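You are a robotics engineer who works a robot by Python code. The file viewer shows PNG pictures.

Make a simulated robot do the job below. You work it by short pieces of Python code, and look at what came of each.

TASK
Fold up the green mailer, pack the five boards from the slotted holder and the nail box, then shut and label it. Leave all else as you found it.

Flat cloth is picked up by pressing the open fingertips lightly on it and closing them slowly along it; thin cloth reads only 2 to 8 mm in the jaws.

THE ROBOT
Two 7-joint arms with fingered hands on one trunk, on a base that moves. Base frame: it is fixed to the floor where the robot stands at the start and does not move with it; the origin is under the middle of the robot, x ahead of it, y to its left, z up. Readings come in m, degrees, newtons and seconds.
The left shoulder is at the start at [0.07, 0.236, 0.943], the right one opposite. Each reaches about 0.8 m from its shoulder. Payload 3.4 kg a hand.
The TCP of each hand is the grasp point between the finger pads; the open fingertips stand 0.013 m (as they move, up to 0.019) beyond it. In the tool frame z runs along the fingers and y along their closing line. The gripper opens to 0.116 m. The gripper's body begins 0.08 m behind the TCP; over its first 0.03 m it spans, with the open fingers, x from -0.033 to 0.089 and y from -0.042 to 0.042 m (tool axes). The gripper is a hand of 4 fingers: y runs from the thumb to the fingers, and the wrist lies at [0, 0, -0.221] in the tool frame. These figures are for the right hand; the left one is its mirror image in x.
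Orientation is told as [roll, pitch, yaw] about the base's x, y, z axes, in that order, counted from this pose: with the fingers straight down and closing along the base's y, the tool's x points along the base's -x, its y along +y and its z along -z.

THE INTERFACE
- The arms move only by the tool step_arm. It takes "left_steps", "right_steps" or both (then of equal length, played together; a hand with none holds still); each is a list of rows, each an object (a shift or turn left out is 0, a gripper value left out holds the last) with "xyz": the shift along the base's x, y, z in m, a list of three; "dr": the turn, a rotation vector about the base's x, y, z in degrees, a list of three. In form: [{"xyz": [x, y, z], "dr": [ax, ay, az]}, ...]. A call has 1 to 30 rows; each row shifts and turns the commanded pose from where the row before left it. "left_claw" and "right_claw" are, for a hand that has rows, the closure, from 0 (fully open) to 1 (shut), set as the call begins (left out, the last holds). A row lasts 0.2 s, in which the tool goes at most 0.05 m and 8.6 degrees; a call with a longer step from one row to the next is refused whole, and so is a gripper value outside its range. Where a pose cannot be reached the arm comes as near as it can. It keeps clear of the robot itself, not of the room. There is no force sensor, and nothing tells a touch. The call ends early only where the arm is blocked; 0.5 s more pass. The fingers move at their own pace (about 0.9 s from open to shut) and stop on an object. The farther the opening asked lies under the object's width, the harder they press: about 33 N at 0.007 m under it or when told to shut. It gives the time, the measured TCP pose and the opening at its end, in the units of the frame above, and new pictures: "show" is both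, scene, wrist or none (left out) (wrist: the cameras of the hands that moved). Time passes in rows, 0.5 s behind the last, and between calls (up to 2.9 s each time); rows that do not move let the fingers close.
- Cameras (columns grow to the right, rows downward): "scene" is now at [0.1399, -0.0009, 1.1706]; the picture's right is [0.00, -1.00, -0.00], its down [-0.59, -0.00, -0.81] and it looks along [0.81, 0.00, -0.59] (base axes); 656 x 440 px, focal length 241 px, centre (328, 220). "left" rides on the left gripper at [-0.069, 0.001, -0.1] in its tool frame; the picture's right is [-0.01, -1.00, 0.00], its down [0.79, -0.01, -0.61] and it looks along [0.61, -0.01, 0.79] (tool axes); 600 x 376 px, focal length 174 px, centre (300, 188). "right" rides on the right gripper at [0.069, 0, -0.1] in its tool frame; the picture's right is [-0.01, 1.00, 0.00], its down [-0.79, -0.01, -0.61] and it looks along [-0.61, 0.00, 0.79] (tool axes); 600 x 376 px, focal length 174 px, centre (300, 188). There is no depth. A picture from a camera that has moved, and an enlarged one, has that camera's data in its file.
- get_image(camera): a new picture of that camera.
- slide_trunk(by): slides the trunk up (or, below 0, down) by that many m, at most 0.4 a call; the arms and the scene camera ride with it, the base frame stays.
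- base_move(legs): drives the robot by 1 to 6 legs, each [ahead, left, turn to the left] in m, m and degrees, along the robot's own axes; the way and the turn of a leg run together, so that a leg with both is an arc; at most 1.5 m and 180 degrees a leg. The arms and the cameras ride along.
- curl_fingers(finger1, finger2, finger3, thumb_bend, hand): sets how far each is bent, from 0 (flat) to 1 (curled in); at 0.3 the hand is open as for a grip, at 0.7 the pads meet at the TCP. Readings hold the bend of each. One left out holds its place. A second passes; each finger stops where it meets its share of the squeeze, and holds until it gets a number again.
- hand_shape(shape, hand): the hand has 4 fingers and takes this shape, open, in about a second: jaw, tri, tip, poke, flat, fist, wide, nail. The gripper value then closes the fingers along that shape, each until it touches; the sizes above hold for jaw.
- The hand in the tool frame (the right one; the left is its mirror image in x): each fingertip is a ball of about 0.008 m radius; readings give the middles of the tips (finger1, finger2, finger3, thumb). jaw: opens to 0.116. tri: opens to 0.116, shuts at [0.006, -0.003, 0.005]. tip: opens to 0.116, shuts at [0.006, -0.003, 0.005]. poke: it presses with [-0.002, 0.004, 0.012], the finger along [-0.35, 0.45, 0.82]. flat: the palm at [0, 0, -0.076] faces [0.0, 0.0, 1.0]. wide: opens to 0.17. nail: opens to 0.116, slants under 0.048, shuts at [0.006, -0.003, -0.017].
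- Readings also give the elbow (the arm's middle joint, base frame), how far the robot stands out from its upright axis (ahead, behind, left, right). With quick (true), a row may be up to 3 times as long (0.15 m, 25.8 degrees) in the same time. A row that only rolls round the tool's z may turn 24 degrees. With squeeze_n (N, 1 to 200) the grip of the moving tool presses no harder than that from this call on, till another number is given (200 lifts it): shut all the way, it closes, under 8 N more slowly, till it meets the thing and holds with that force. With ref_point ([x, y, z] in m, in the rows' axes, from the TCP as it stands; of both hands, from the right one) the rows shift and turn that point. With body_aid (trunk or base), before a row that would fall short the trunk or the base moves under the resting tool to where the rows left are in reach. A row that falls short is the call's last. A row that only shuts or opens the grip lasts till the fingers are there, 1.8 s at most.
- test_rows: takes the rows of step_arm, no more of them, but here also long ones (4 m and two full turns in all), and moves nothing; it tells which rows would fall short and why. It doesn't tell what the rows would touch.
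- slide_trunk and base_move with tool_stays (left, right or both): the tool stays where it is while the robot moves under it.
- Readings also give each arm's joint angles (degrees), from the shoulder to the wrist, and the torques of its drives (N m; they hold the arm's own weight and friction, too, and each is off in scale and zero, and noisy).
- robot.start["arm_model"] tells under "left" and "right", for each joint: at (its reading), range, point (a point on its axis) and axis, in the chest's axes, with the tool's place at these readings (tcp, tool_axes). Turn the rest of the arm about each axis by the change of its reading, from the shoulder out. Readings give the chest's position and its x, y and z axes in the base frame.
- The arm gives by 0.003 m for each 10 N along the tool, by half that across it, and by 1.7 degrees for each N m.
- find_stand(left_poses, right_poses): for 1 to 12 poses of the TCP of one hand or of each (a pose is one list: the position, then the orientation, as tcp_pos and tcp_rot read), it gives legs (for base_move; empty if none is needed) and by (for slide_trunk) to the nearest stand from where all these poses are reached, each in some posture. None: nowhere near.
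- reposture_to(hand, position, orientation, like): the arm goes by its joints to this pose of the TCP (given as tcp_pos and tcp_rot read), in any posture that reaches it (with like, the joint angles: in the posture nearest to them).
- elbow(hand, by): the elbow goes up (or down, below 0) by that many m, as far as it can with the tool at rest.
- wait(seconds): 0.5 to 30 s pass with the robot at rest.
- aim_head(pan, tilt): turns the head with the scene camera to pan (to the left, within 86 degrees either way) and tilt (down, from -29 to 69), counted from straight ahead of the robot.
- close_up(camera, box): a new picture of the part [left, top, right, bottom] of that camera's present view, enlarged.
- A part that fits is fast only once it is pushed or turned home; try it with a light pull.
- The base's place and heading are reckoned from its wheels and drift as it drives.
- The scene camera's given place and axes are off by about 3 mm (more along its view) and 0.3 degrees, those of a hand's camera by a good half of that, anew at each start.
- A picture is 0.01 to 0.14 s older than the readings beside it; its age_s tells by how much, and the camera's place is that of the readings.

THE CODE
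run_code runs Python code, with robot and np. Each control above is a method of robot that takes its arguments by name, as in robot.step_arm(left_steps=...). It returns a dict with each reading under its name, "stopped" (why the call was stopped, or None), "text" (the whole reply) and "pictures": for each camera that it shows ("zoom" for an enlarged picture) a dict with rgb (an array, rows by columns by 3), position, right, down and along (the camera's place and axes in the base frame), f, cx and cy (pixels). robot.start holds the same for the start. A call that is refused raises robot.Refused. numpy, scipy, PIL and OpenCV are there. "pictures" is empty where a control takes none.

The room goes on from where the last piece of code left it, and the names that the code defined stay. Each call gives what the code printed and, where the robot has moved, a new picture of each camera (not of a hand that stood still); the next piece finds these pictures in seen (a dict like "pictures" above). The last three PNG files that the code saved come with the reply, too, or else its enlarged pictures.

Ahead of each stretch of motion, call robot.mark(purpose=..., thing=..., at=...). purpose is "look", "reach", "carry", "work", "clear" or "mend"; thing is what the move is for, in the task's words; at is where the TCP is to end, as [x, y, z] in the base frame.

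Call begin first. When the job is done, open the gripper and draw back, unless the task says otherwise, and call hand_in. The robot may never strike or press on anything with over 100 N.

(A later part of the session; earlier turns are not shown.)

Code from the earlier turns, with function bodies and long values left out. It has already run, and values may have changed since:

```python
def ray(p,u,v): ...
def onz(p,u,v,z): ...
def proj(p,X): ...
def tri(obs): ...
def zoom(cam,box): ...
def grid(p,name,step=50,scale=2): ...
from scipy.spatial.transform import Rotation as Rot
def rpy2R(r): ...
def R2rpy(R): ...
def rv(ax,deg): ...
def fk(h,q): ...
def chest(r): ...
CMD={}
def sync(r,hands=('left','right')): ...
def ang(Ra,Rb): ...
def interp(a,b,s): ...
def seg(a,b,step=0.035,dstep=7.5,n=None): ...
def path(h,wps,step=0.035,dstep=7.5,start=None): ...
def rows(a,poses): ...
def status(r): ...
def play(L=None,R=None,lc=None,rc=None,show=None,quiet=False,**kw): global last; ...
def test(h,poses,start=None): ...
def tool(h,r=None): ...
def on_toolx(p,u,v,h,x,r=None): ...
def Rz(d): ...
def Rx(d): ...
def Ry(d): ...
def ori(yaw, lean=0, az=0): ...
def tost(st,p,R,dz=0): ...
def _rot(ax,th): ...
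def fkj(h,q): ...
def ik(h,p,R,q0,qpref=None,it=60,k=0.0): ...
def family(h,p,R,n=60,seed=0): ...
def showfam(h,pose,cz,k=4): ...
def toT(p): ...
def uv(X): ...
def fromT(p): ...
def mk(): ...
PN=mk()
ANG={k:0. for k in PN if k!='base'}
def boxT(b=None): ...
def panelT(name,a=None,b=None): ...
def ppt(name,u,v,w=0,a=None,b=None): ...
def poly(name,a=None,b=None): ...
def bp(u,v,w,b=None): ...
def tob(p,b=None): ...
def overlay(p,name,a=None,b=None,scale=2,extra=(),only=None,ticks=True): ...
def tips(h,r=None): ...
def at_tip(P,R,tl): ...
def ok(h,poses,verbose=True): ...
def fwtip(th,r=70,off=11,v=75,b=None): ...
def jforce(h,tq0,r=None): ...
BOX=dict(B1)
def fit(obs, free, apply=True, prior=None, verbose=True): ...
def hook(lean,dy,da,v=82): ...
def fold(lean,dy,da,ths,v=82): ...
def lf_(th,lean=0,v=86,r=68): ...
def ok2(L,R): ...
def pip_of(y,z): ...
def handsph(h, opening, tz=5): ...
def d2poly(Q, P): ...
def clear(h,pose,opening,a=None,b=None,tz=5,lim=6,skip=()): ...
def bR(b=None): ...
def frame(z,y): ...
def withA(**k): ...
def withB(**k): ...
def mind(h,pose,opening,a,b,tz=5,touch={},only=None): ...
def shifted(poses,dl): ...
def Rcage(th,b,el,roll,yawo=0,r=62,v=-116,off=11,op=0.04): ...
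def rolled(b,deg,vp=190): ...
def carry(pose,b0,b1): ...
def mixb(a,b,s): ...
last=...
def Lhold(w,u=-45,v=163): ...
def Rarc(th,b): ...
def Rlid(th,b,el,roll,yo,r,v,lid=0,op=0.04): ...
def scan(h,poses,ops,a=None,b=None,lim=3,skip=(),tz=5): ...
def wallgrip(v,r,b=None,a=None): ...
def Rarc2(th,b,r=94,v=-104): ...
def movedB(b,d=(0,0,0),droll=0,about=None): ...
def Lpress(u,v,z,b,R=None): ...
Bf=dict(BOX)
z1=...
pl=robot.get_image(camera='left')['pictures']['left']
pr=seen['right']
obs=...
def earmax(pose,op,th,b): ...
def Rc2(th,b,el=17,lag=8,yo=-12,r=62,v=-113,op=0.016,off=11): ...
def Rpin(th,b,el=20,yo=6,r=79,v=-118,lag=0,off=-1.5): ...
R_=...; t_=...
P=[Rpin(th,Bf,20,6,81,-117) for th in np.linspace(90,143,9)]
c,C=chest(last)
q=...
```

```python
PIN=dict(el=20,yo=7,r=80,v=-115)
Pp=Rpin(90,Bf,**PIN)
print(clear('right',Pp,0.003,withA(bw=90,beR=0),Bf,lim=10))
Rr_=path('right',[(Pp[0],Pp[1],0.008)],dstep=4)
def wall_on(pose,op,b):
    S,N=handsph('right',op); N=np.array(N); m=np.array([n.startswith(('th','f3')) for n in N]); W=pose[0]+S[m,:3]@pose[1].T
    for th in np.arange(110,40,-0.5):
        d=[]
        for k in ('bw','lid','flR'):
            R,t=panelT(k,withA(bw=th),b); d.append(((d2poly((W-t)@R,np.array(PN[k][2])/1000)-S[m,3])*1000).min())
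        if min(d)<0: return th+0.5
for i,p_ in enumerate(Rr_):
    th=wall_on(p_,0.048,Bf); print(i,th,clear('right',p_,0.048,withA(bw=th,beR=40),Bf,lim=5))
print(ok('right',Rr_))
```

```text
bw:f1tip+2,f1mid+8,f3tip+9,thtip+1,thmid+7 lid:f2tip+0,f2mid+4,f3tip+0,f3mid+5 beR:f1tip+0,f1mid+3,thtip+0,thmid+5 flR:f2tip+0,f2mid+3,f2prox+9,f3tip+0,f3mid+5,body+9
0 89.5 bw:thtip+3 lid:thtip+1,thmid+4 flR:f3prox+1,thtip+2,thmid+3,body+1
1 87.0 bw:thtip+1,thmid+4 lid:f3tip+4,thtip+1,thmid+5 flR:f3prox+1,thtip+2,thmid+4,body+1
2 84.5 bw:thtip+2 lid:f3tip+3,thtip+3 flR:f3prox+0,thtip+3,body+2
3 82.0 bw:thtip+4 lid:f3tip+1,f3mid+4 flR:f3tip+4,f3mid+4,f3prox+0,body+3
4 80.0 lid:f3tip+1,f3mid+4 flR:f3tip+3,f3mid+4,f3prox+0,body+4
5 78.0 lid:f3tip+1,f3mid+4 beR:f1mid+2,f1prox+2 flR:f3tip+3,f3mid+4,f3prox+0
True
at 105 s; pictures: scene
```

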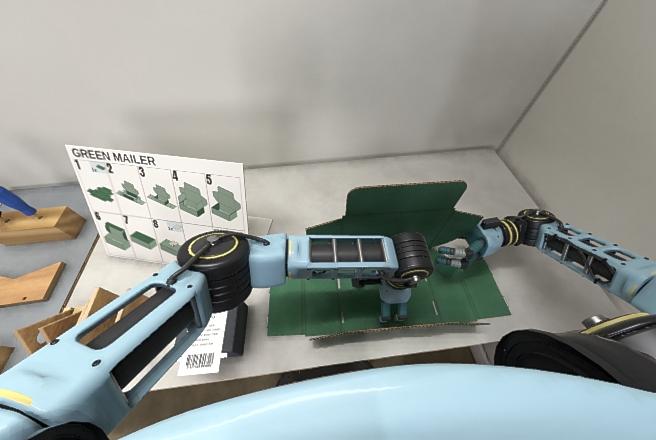

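```python
for i,p_ in enumerate(Rr_):
    th=wall_on(p_,0.058,Bf); print(i,th,clear('right',p_,0.058,withA(bw=th,beR=42),Bf,lim=5))
robot.mark(purpose='reach',thing='green mailer (back wall and its right ear)',at=[float(x) for x in Pp[0]])
play(R=Rr_,rc=1-0.058/0.116,show='both')
pr=last['pictures']['right']; a=withA(bw=74,beR=40); overlay(pr,'r.png',a)
z1=zoom('scene',[380,180,520,300]); overlay(z1,'o.png',a)
```

```text
0 89.0 lid:thtip+5 flR:f3prox+0,body+0
1 87.0 flR:f3prox+1,body+1
2 84.5 flR:f3prox+0,body+2
3 82.0 flR:f3prox+0,body+3
4 80.0 flR:f3prox+0,body+4
5 78.0 beR:f1mid+1,f1prox+2 flR:f3prox+1
t 107.0 stopped None
left [ 0.7674 -0.2693  0.8159] [0.0, 0.1, 102.1] err mm [-0.5  0.4  8.9] deg 0.2 open 0.0892 elb [0.679, 0.0223, 1.0852] q [60.5, -18.2, -99.3, 74.6, -117.3, 83.2, 90.5]
right [ 0.89   -0.3737  0.8861] [6.2, -70.0, 103.6] err mm [ 1.7  0.2 -0.1] deg 0.2 open 0.0582 elb [0.6893, -0.6172, 1.0975] q [-1.3, 67.1, -20.2, 79.0, -40.3, 86.0, -21.9]
chest [0.4486, -0.187, 1.2116]
at 107 s; pictures: scene, right, r.png, o.png
```

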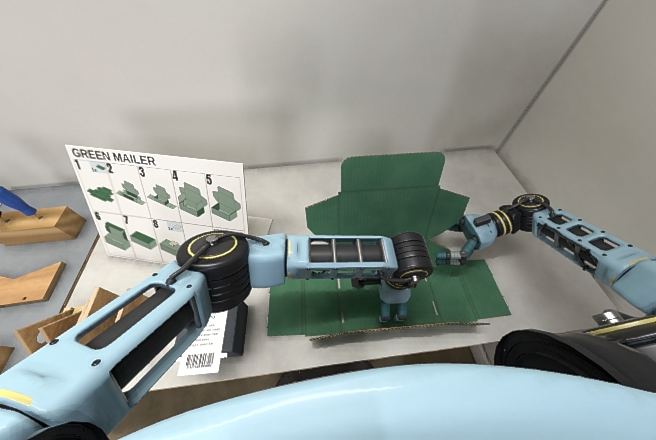

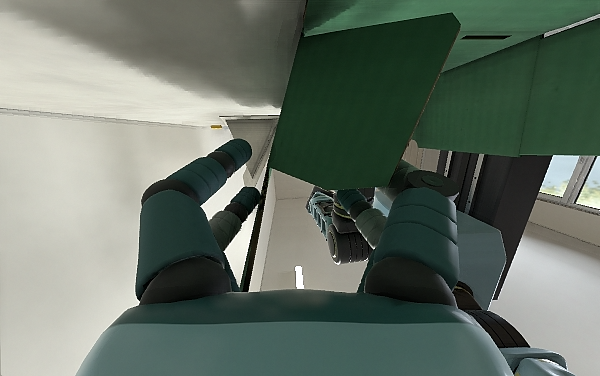

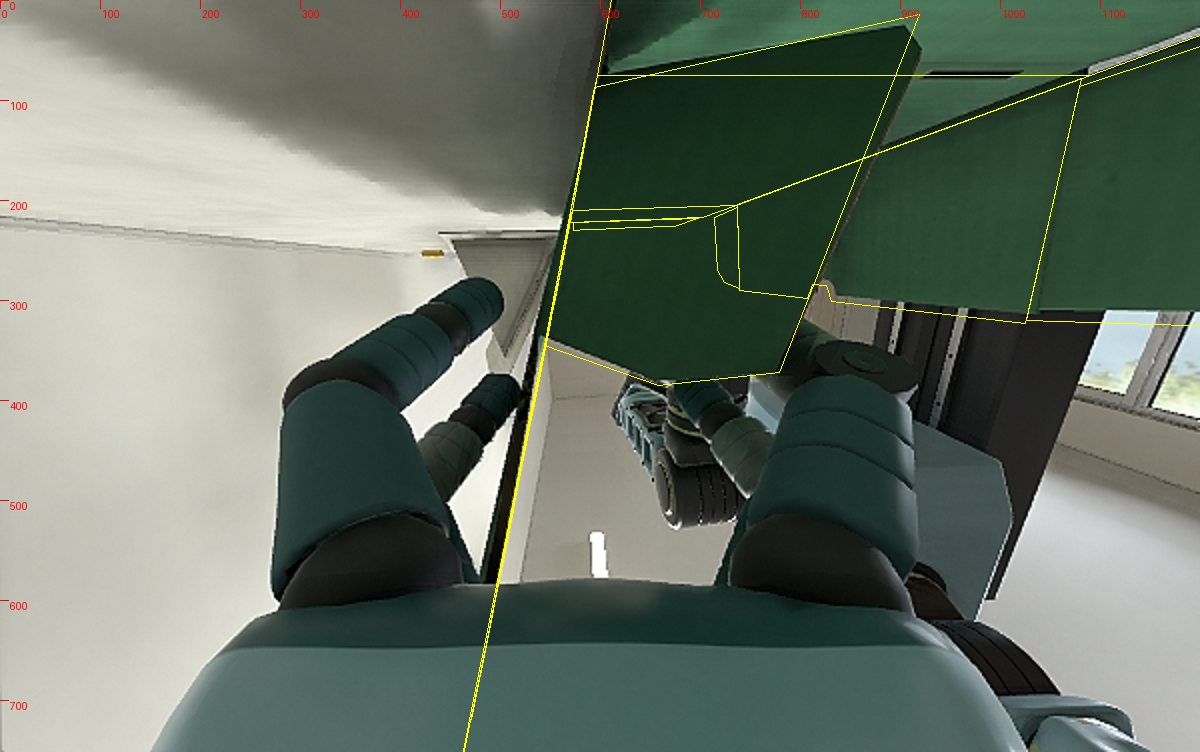

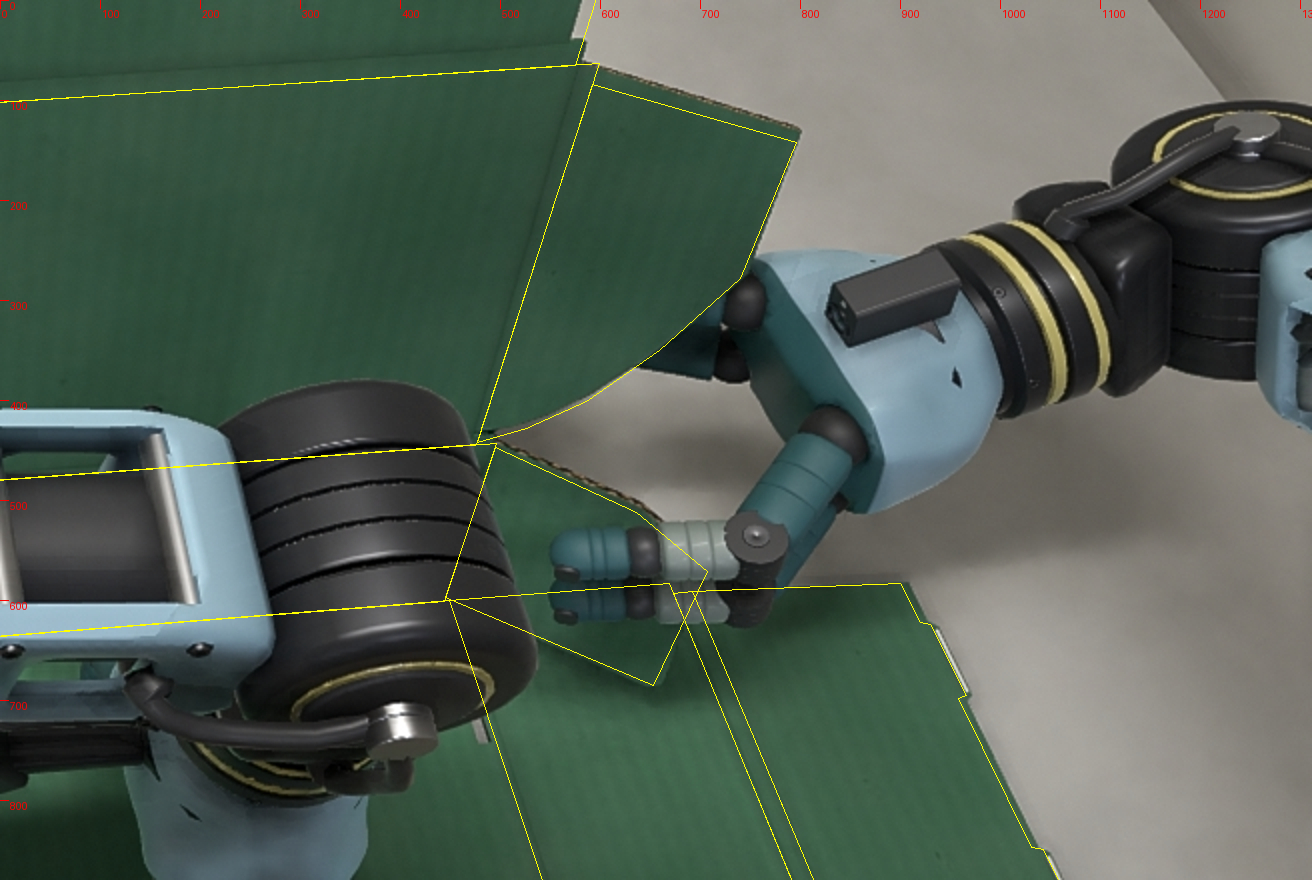

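```python
robot.mark(purpose='work',thing='green mailer (back wall, ear held flat)',at=[float(x) for x in Pp[0]])
play(R=[CMD['right']],rc=1.0,show='both')
pr=last['pictures']['right']; a=withA(bw=90,beR=5); overlay(pr,'r.png',a)
z1=zoom('scene',[380,180,520,300]); overlay(z1,'o.png',a)
print(np.round(np.array(last['right_fingertips'])*1000,1))
```

```text
t 109.6 stopped None
left [ 0.7675 -0.2694  0.8161] [0.1, 0.1, 102.1] err mm [-0.4  0.3  9.1] deg 0.2 open 0.0905 elb [0.679, 0.0223, 1.0852] q [60.5, -18.3, -99.2, 74.5, -117.2, 83.4, 90.4]
right [ 0.8892 -0.3724  0.8865] [6.3, -69.9, 103.3] err mm [0.9 1.5 0.3] deg 0.1 open 0.0196 elb [0.6903, -0.6166, 1.0941] q [-1.1, 67.0, -20.3, 79.1, -40.5, 85.8, -21.7]
chest [0.4488, -0.1867, 1.2116]
[[ 18.4   6.   -0.1]
 [-18.9  -8.7  -2.9]
 [-19.4 -21.9   3. ]
 [ 19.2 -11.6   1.1]]
at 110 s; pictures: scene, right, r.png, o.png
```

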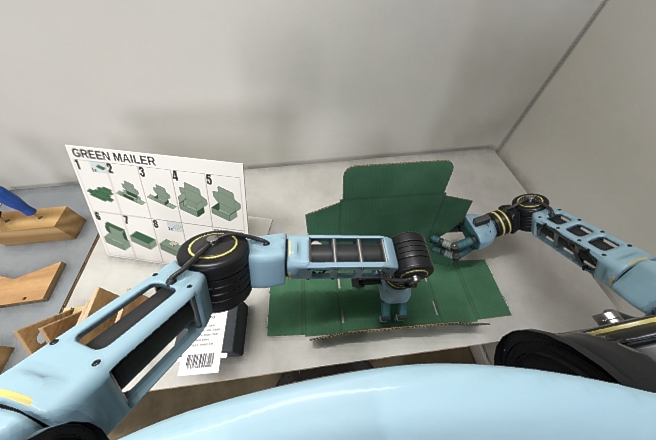

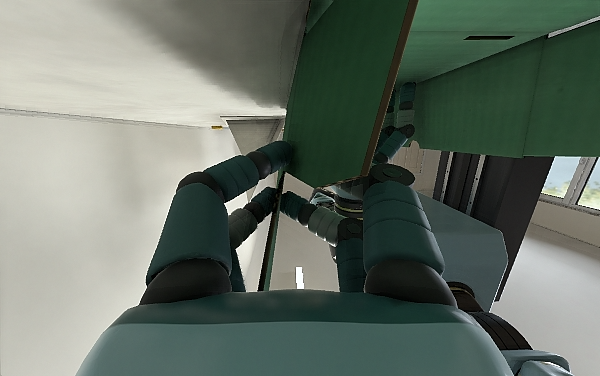

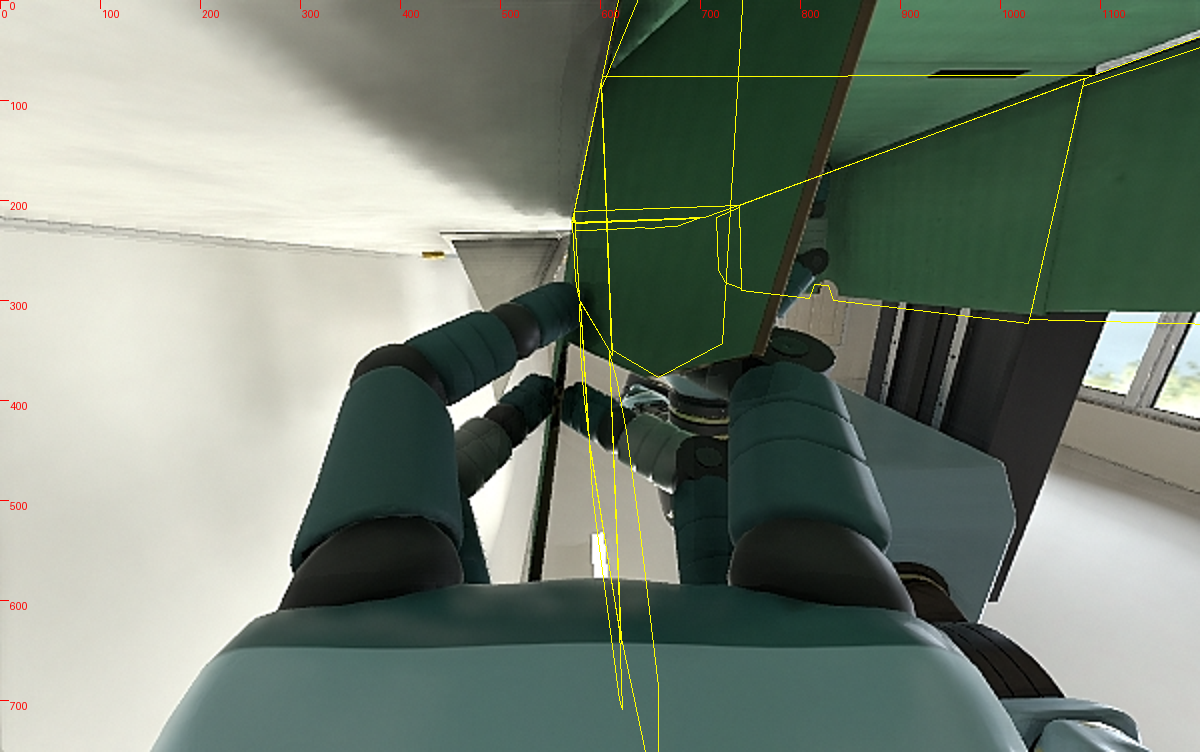

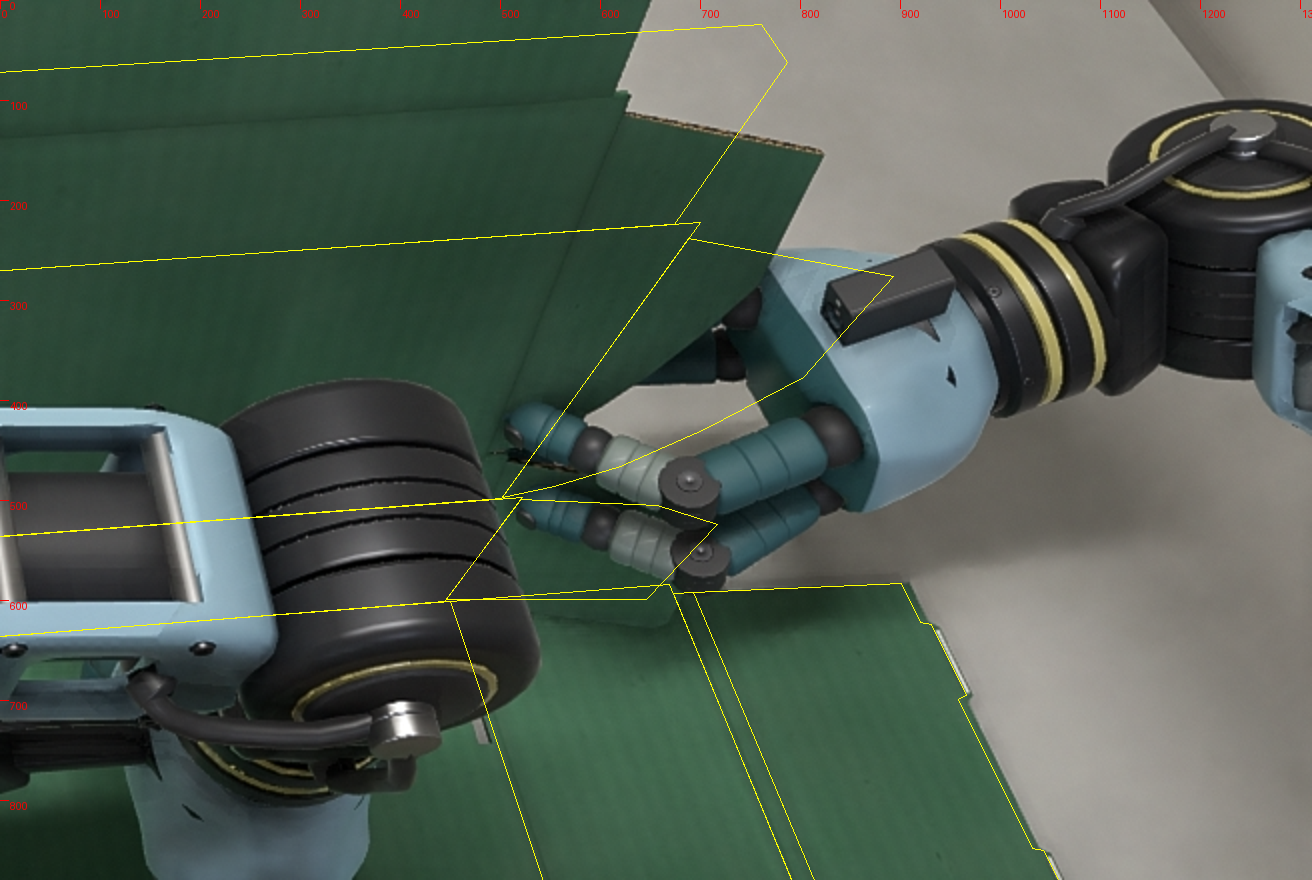

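```python
ANG.update(bw=80,beR=20)
obs=[(z1,'flR',282,-181,823,153),(z1,'lid',315,-110,630,93),(z1,'lid',162,-110,492,453),(z1,'beR',83,-191,670,626),(pr,'beR',143,-191,765,355),(pr,'beR',156,-165,632,375,-3),(pr,'beR',160,-117,565,340,-3)]
fit(obs,['bw','lid','flR','beR'])
overlay(z1,'o.png'); overlay(pr,'r.png')
R_,t_=panelT('bw'); print((tips('right')-t_)@R_*1000)
```

```text
{'bw': 79.8, 'lid': -2.9, 'flR': -4.5, 'beR': 17.9} res mm [3.4 1.6 3.8 5.2 3.3 1.6 3.1]
[[ 143.4899 -125.4239   14.0931]
 [ 180.9922 -113.6579    5.7049]
 [ 181.1806 -106.5799   -6.9112]
 [ 144.7598 -122.7112   -3.31  ]]
at 110 s; pictures: o.png, r.png
```

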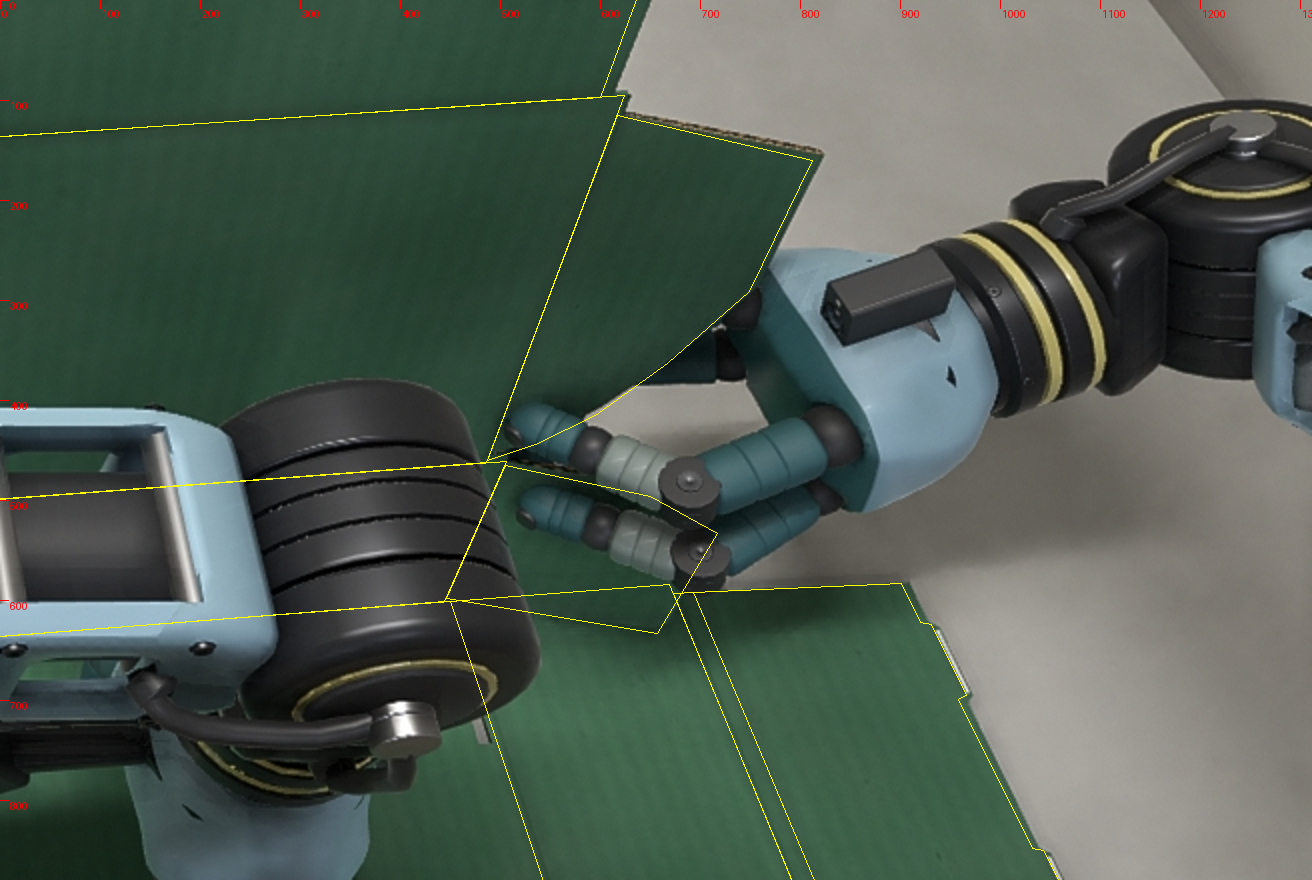

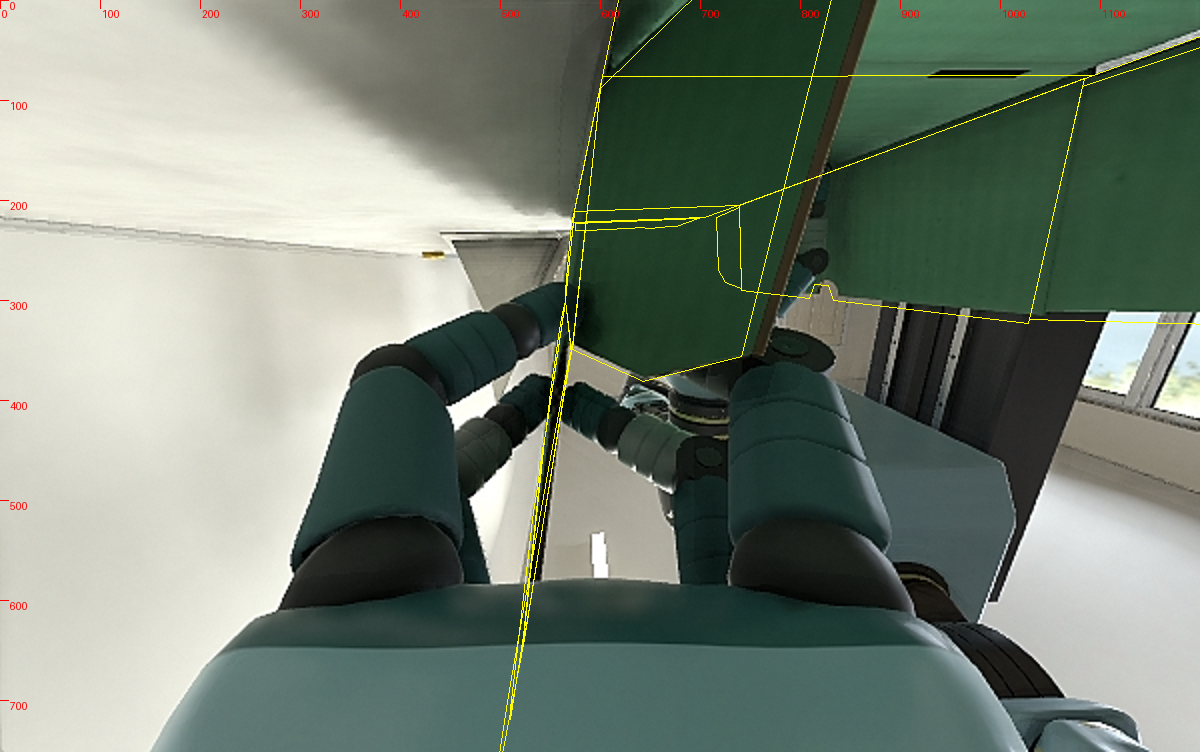

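```python
def about(pose,p,axis,deg):
    Q=Rot.from_rotvec(np.array(axis,float)/np.linalg.norm(axis)*np.radians(deg)).as_matrix()
    return (p+Q@(pose[0]-p),Q@pose[1])
def hinge(name,a=None,b=None):
    par,(hp,d),_=PN[name]; R,t=panelT(par,a,b)
    return t+R@np.r_[np.array(hp)/1000,0],R@np.cross(np.r_[d,0],[0,0,1.])
hp,ax=hinge('beR'); hp=hp+panelT('bw')[0][:,2]*0.004
P1=CMD['right']
Rr_=[about(P1,hp,ax,-d) for d in np.linspace(0,20,5)[1:]]
hb,axb=hinge('bw')
test=Rr_+[about(Rr_[-1],hb,axb,d) for d in np.linspace(0,66,10)[1:]]
print(ok('right',test))
c,C=chest(last); q=np.array(last['right_joint angles'])
for i,(p,R) in enumerate(test):
    q,e,pts=ik('right',C.T@(p-c),C.T@R,q); 
    th=80+(0 if i<4 else (i-3)*66/9)
    print(np.round(q),np.round(toT(c+C@pts[3]),3),round(th),clear('right',(p,R),0.003,withA(bw=th,beR=0),lim=8,skip=('bw','lid','beR','flR')))
```

```text
True
[  6.  63. -24.  74. -45.  93. -22.] [ 0.516 -0.767  1.082] 80 
[ 12.  60. -26.  69. -48. 100. -23.] [ 0.532 -0.757  1.072] 80 
[ 18.  56. -29.  63. -52. 106. -25.] [ 0.549 -0.747  1.065] 80 
[ 24.  53. -32.  58. -56. 112. -28.] [ 0.567 -0.735  1.061] 80 
[ 17.  58. -28.  67. -54. 106. -32.] [ 0.544 -0.751  1.069] 87 
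[  9.  63. -25.  75. -52.  99. -38.] [ 0.523 -0.765  1.081] 95 
[  1.  67. -21.  81. -50.  92. -46.] [ 0.504 -0.777  1.096] 102 
[ -9.  72. -16.  87. -46.  85. -54.] [ 0.489 -0.787  1.115] 109 
[-21.  76. -10.  92. -42.  77. -64.] [ 0.478 -0.795  1.137] 117 
[-37.  81.  -0.  95. -36.  69. -75.] [ 0.474 -0.8    1.16 ] 124 
[-53.  79.  13.  98. -35.  65. -84.] [ 0.459 -0.801  1.163] 131 
[-56.  73.  17. 100. -40.  63. -89.] [ 0.433 -0.797  1.149] 139 
[-57.  68.  19. 101. -42.  61. -96.] [ 0.412 -0.79   1.137] 146 owR:f1mid+7,f1prox+7
at 110 s; pictures: scene
```

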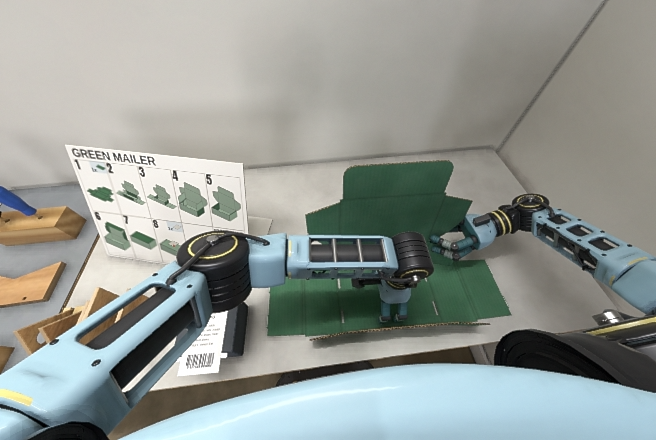

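```python
def Rfold(dth,dear): return about(about(P1,hp,ax,-dear),hb,axb,dth)
Rr_=[Rfold(9*s,20*s) for s in np.linspace(0,1,6)[1:]]
if ok('right',Rr_):
    robot.mark(purpose='work',thing='green mailer (back wall, ear held flat)',at=[float(x) for x in Rr_[-1][0]])
    play(R=Rr_,show='both')
    pr=last['pictures']['right']; a=withA(bw=89,beR=0); overlay(pr,'r.png',a)
    z1=zoom('scene',[380,180,520,300]); overlay(z1,'o.png',a)
    print(np.round(np.array(last['right_fingertips'])*1000,1))
```

```text
t 111.6 stopped None
left [ 0.7676 -0.2692  0.8159] [-0.1, -0.1, 102.3] err mm [-0.3  0.5  8.9] deg 0.1 open 0.0898 elb [0.6781, 0.0199, 1.0851] q [60.5, -18.5, -99.3, 74.3, -117.3, 83.6, 90.7]
right [ 0.8791 -0.3789  0.8862] [-19.0, -68.5, 146.8] err mm [1.3 0.3 0.7] deg 0.3 open 0.0182 elb [0.7203, -0.5852, 1.0681] q [14.4, 59.4, -27.0, 69.7, -52.9, 103.7, -33.4]
chest [0.4487, -0.1865, 1.2115]
[[ 19.5   4.2  -0.6]
 [-18.9  -8.7  -2.9]
 [-19.4 -21.9   3. ]
 [ 18.  -11.3   1.3]]
at 112 s; pictures: scene, right, r.png, o.png
```

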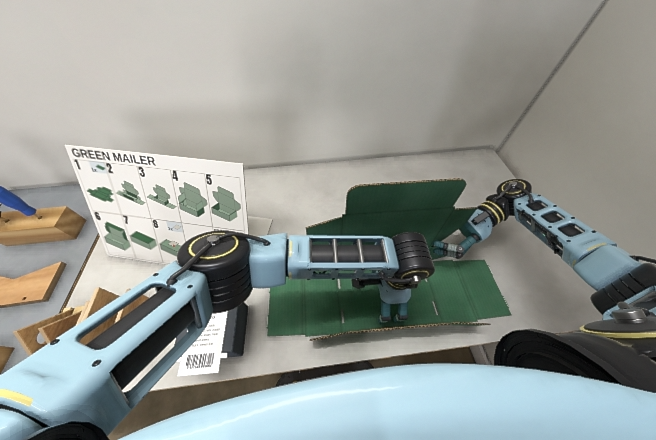

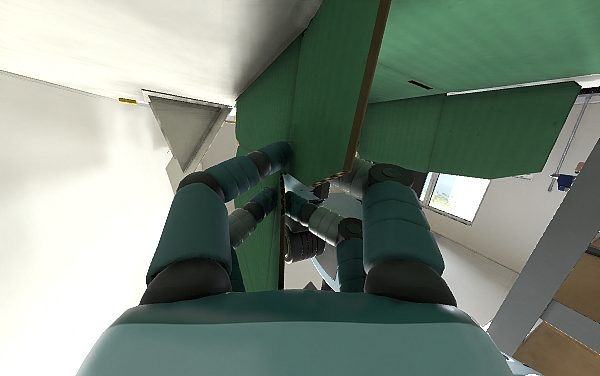

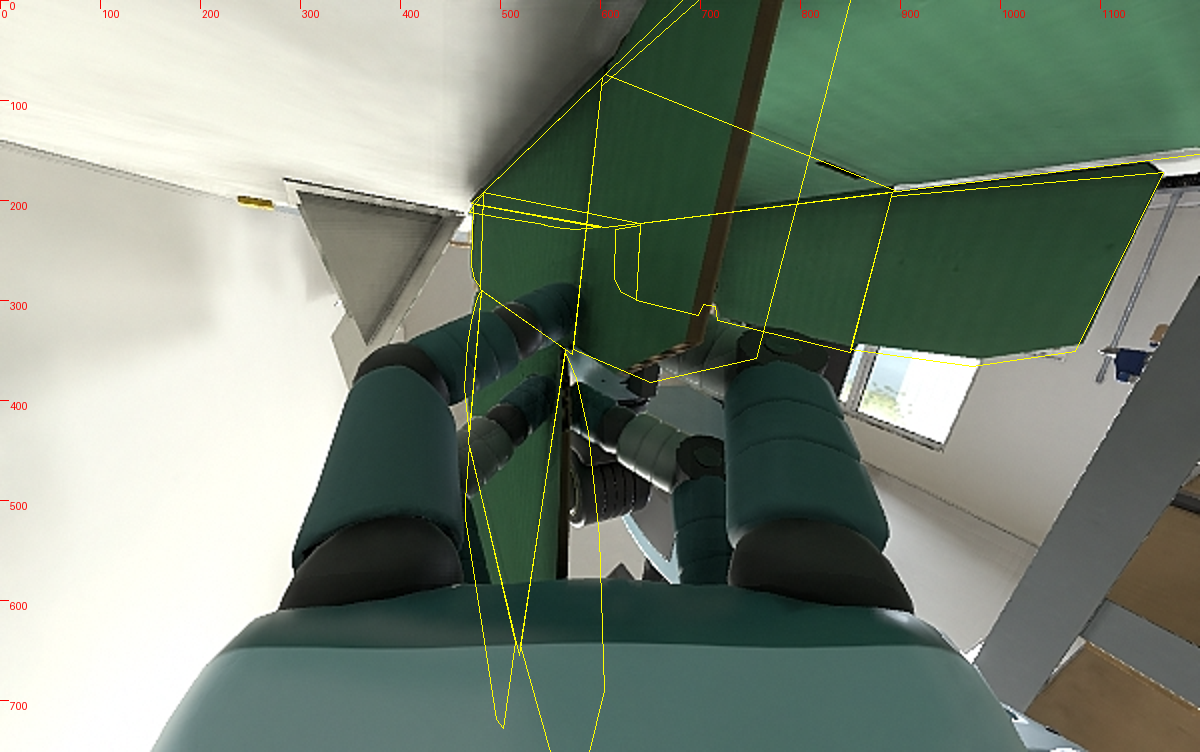

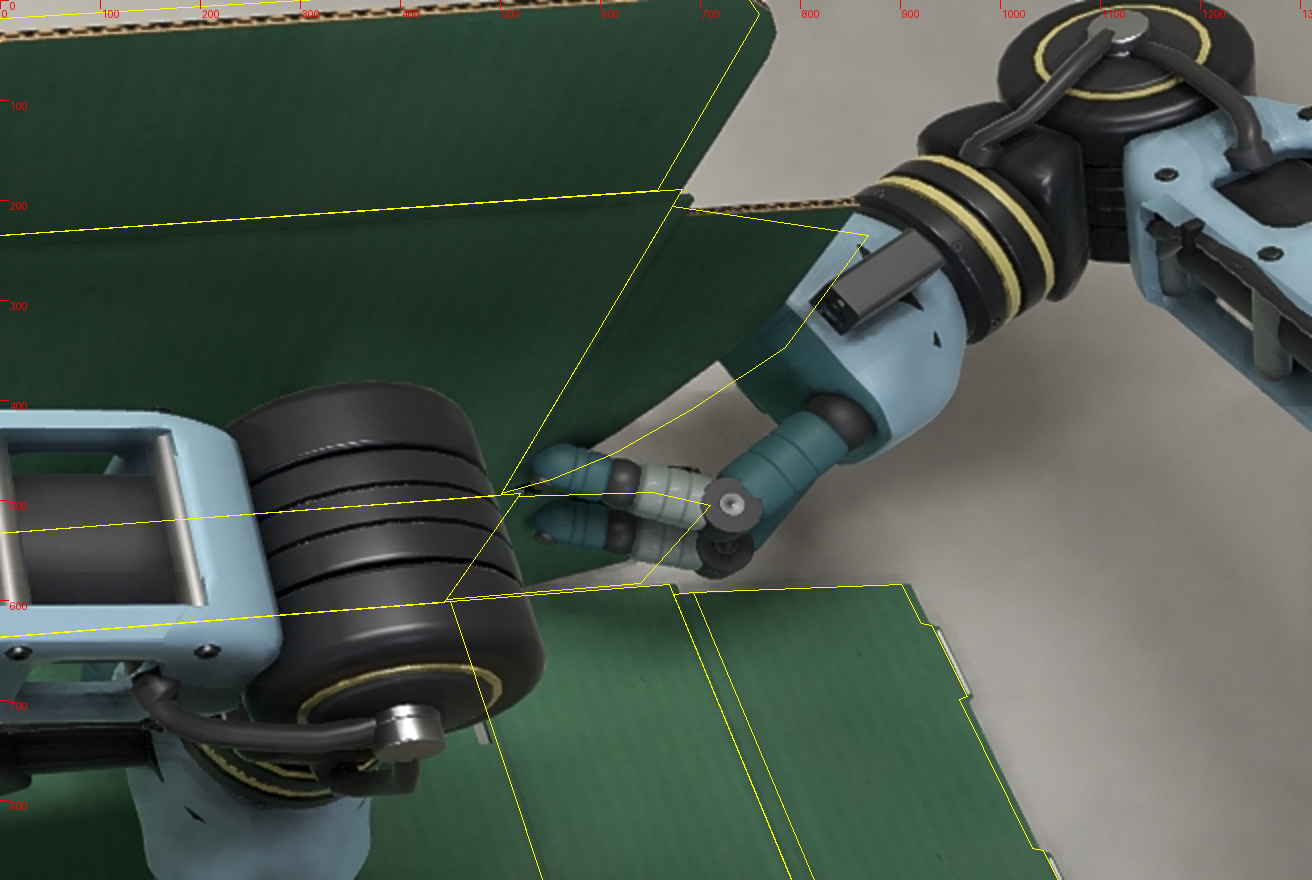

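```python
ANG.update(bw=89.5,lid=-1,beR=-7,flR=-15)
wp=[Lpress(-10,14,0.826,Bf)+(0.012,),Lpress(-6,50,0.838,Bf)+(0.035,),Lpress(0,215,0.838,Bf)+(0.042,),Lpress(0,243,0.828,Bf)+(0.03,)]
L=path('left',wp)
g=scan('left',L,0.09,lim=4)
for th in (120,135,145):
    print(th,clear('left',Lpress(0,243,0.815,Bf),0.10,withA(bw=th,lid=0),lim=15,skip=('iwL','roL')),'|',clear('left',Lpress(0,243,0.815,Bf),0.10,withA(bw=th,lid=-15),lim=15,skip=('iwL','roL')))
if g and ok('left',L):
    robot.mark(purpose='reach',thing='green mailer (left side panel, to hold it down)',at=[float(x) for x in L[-1][0]])
    play(L=L,show='both')
    z1=zoom('scene',[260,150,530,350]); overlay(z1,'o.png')
    pl=last['pictures']['left']; overlay(pl,'l.png')
```

```text
left 0 base:f1tip-1,f2tip-1,f3tip-1,thtip-1 table:f1tip+3
120 owL:f2tip+14,f3tip+12 flL:brk+7 table:f1tip+1 | owL:f2tip+14,f3tip+12 flL:brk+15 table:f1tip+1
135 owL:f2tip+14,f3tip+12 table:f1tip+1 | owL:f2tip+14,f3tip+12 flL:brk+9 table:f1tip+1
145 owL:f2tip+14,f3tip+12 table:f1tip+1 | owL:f2tip+14,f3tip+12 table:f1tip+1
at 112 s; pictures: none, as the robot has not moved
```

```python
p0=CMD['left'][0]
wp=[(p0+[0,0,0.018],None,0.02),Lpress(-6,40,0.838,Bf)+(0.035,),Lpress(0,220,0.838,Bf)+(0.045,),Lpress(0,248,0.828,Bf)+(0.03,)]
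L=path('left',wp)
g=scan('left',L,0.09,lim=4)
if g and ok('left',L):
    robot.mark(purpose='reach',thing='green mailer (left side panel, to hold it down)',at=[float(x) for x in L[-1][0]])
    play(L=L,show='both')
    z1=zoom('scene',[260,150,530,350]); overlay(z1,'o.png')
    pl=last['pictures']['left']; overlay(pl,'l.png')
```

```text
t 113.8 stopped None
left [ 0.7249 -0.0344  0.8265] [-0.1, 0.3, 102.1] err mm [-0.   0.1 -1.5] deg 0.4 open 0.0908 elb [0.6111, 0.2462, 1.1097] q [66.5, 32.3, -100.2, 120.2, -119.2, 80.9, 85.9]
right [ 0.8791 -0.3803  0.8852] [-18.0, -68.5, 146.0] err mm [ 1.3 -1.1 -0.3] deg 0.3 open 0.0175 elb [0.7203, -0.5852, 1.0681] q [14.4, 59.5, -27.1, 69.8, -53.0, 103.9, -33.2]
chest [0.4512, -0.1868, 1.2107]
at 114 s; pictures: scene, left, o.png, l.png
```

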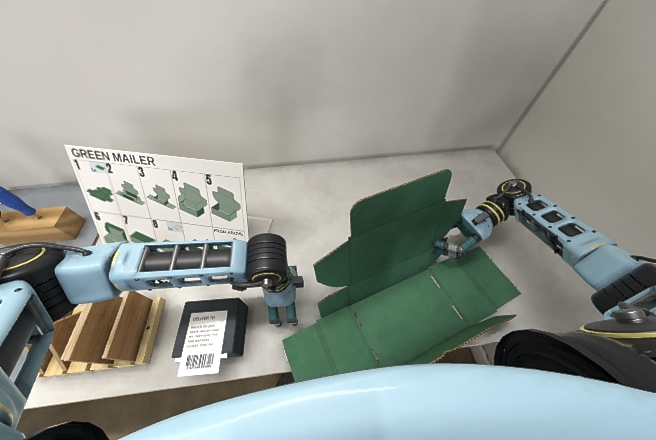

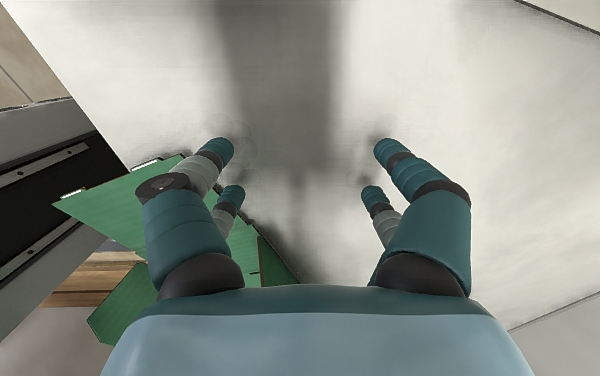

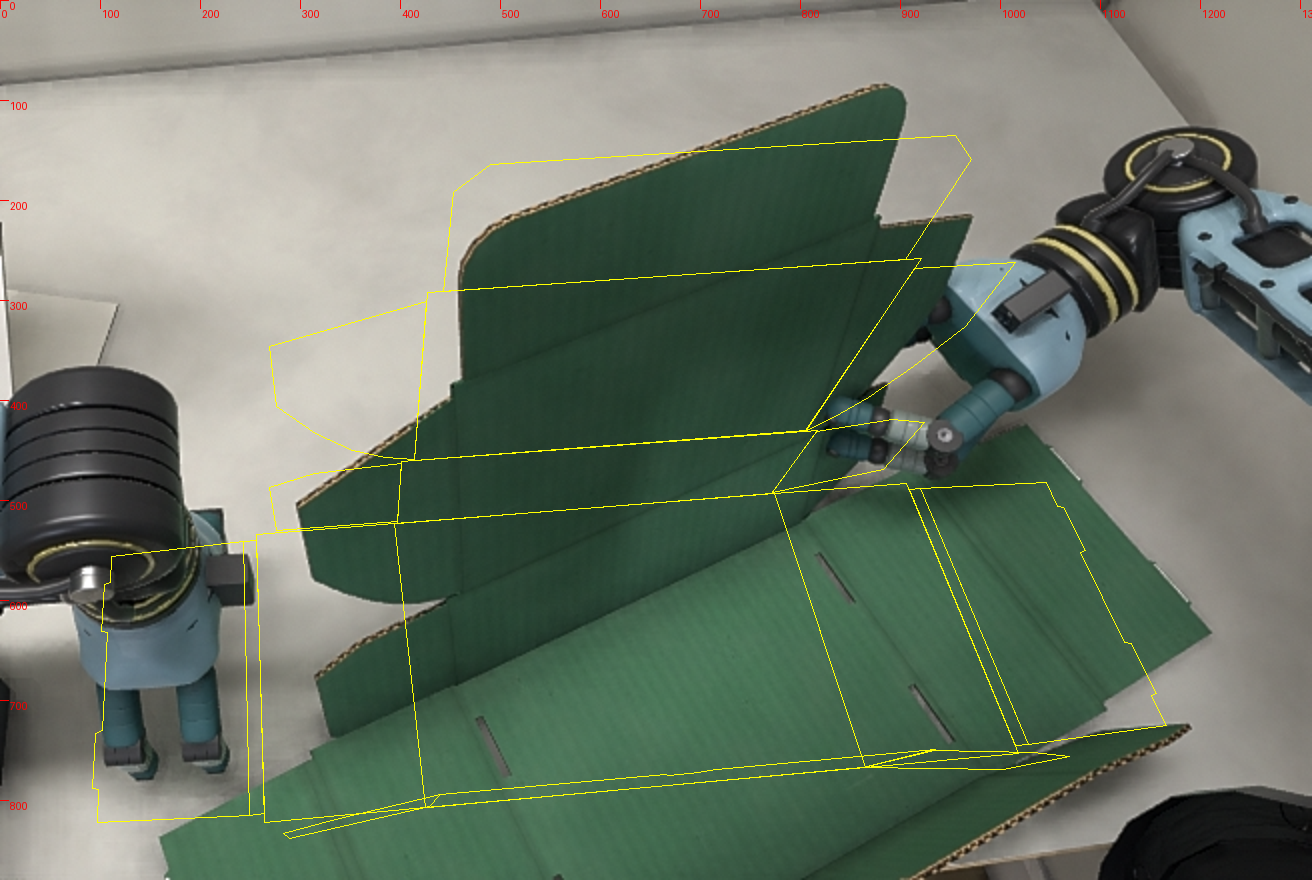

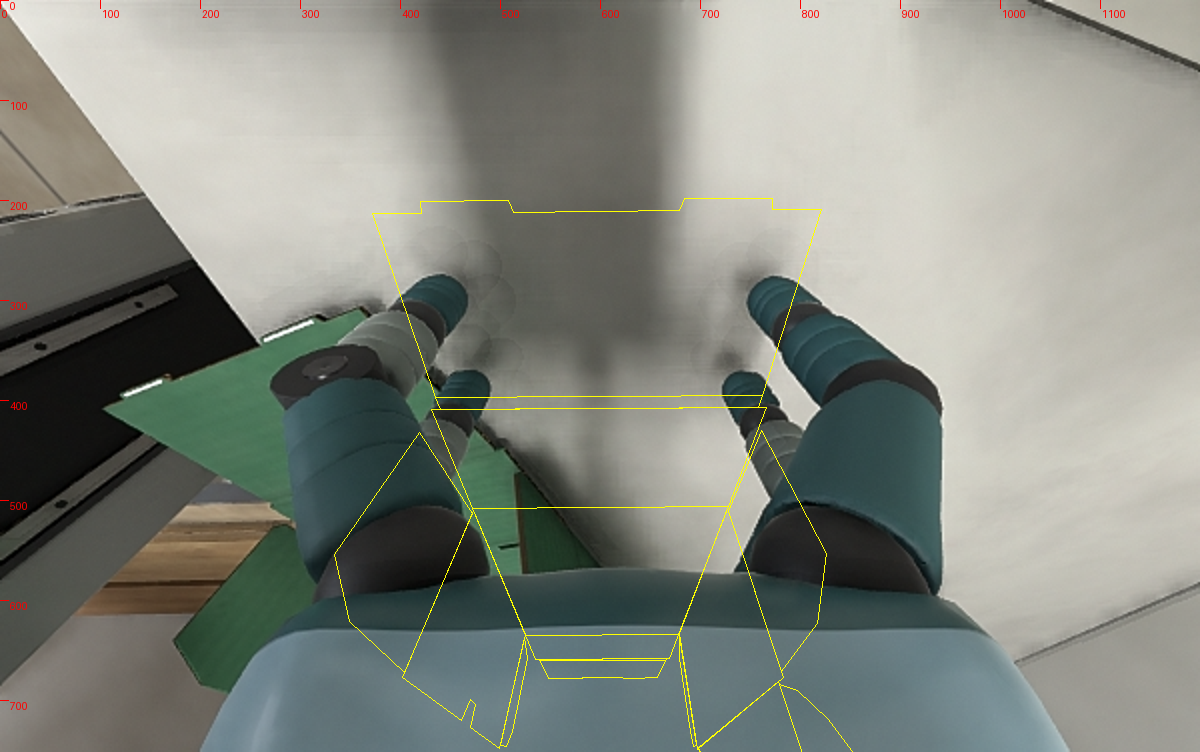

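```python
pr=robot.get_image(camera='right')['pictures']['right']
BOX.update(yaw=35,x=0.77,y=-0.31); ANG.update(bw=78,beR=15,flR=0,lid=0)
obs=[(z1,'iwL',73,290.5,161,838),(z1,'iwR',-73,-290.5,1211,632),(z1,'iwR',73,-290.5,1027,425),(z1,'flL',282,181,297,506),(z1,'flR',282,-181,972,215),(z1,'lid',315,110,451,383),(z1,'lid',315,-110,880,215),(z1,'owL',80,203.5,311,752),(z1,'owR',-80,-203.5,1105,710),(z1,'beL',143,191,315,678),(z1,'lid',162,110,457,595),(z1,'feR',-143,-191,1190,727),(pl,'iwL',-73,290.5,103,408),(pl,'iwL',73,290.5,365,308)]
fit(obs,['x','y','yaw','bw','lid','flR','fw'])
overlay(z1,'o.png'); overlay(pr,'r.png')
print(toT(bp(0,0,0)), toT(bp(-80,119,0)),toT(bp(-80,-119,0)),toT(bp(-73,290,0)))
R_,t_=panelT('bw'); print((tips('right',robot.get_image(camera='right'))-t_)@R_*1000)
```

```text
{'x': 0.7377, 'y': -0.3301, 'yaw': 32.7, 'bw': 73.3, 'lid': 3.3, 'flR': -1.5, 'fw': 77.9} res mm [1.8 1.4 3.9 0.8 6.2 4.  5.2 1.5 0.3 1.8 1.3 1.  8.4 5.7]
[ 0.6235 -0.5142  0.8045] [ 0.5117 -0.4243  0.8045] [ 0.5825 -0.6516  0.8045] [ 0.4676 -0.259   0.8045]
Traceback (most recent call last):
  File "code100", line 7, in <module>
    R_,t_=panelT('bw'); print((tips('right',robot.get_image(camera='right'))-t_)@R_*1000)
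                               ~~~~^^^^^^^^^^^^^^^^^^^^^^^^^^^^^^^^^^^^^^^^^
  File "code24", line 53, in tips
    r=r or last; t,R=tool(h,r); return t+np.array(r[h+'_fingertips'])@R.T
                     ~~~~^^^^^
  File "code15", line 3, in tool
    r=r or last; return np.array(r[h+'_tcp_pos']),rpy2R(r[h+'_tcp_rot'])
                                 ~^^^^^^^^^^^^^^
KeyError: 'right_tcp_pos'
at 114 s; pictures: o.png, r.png
```

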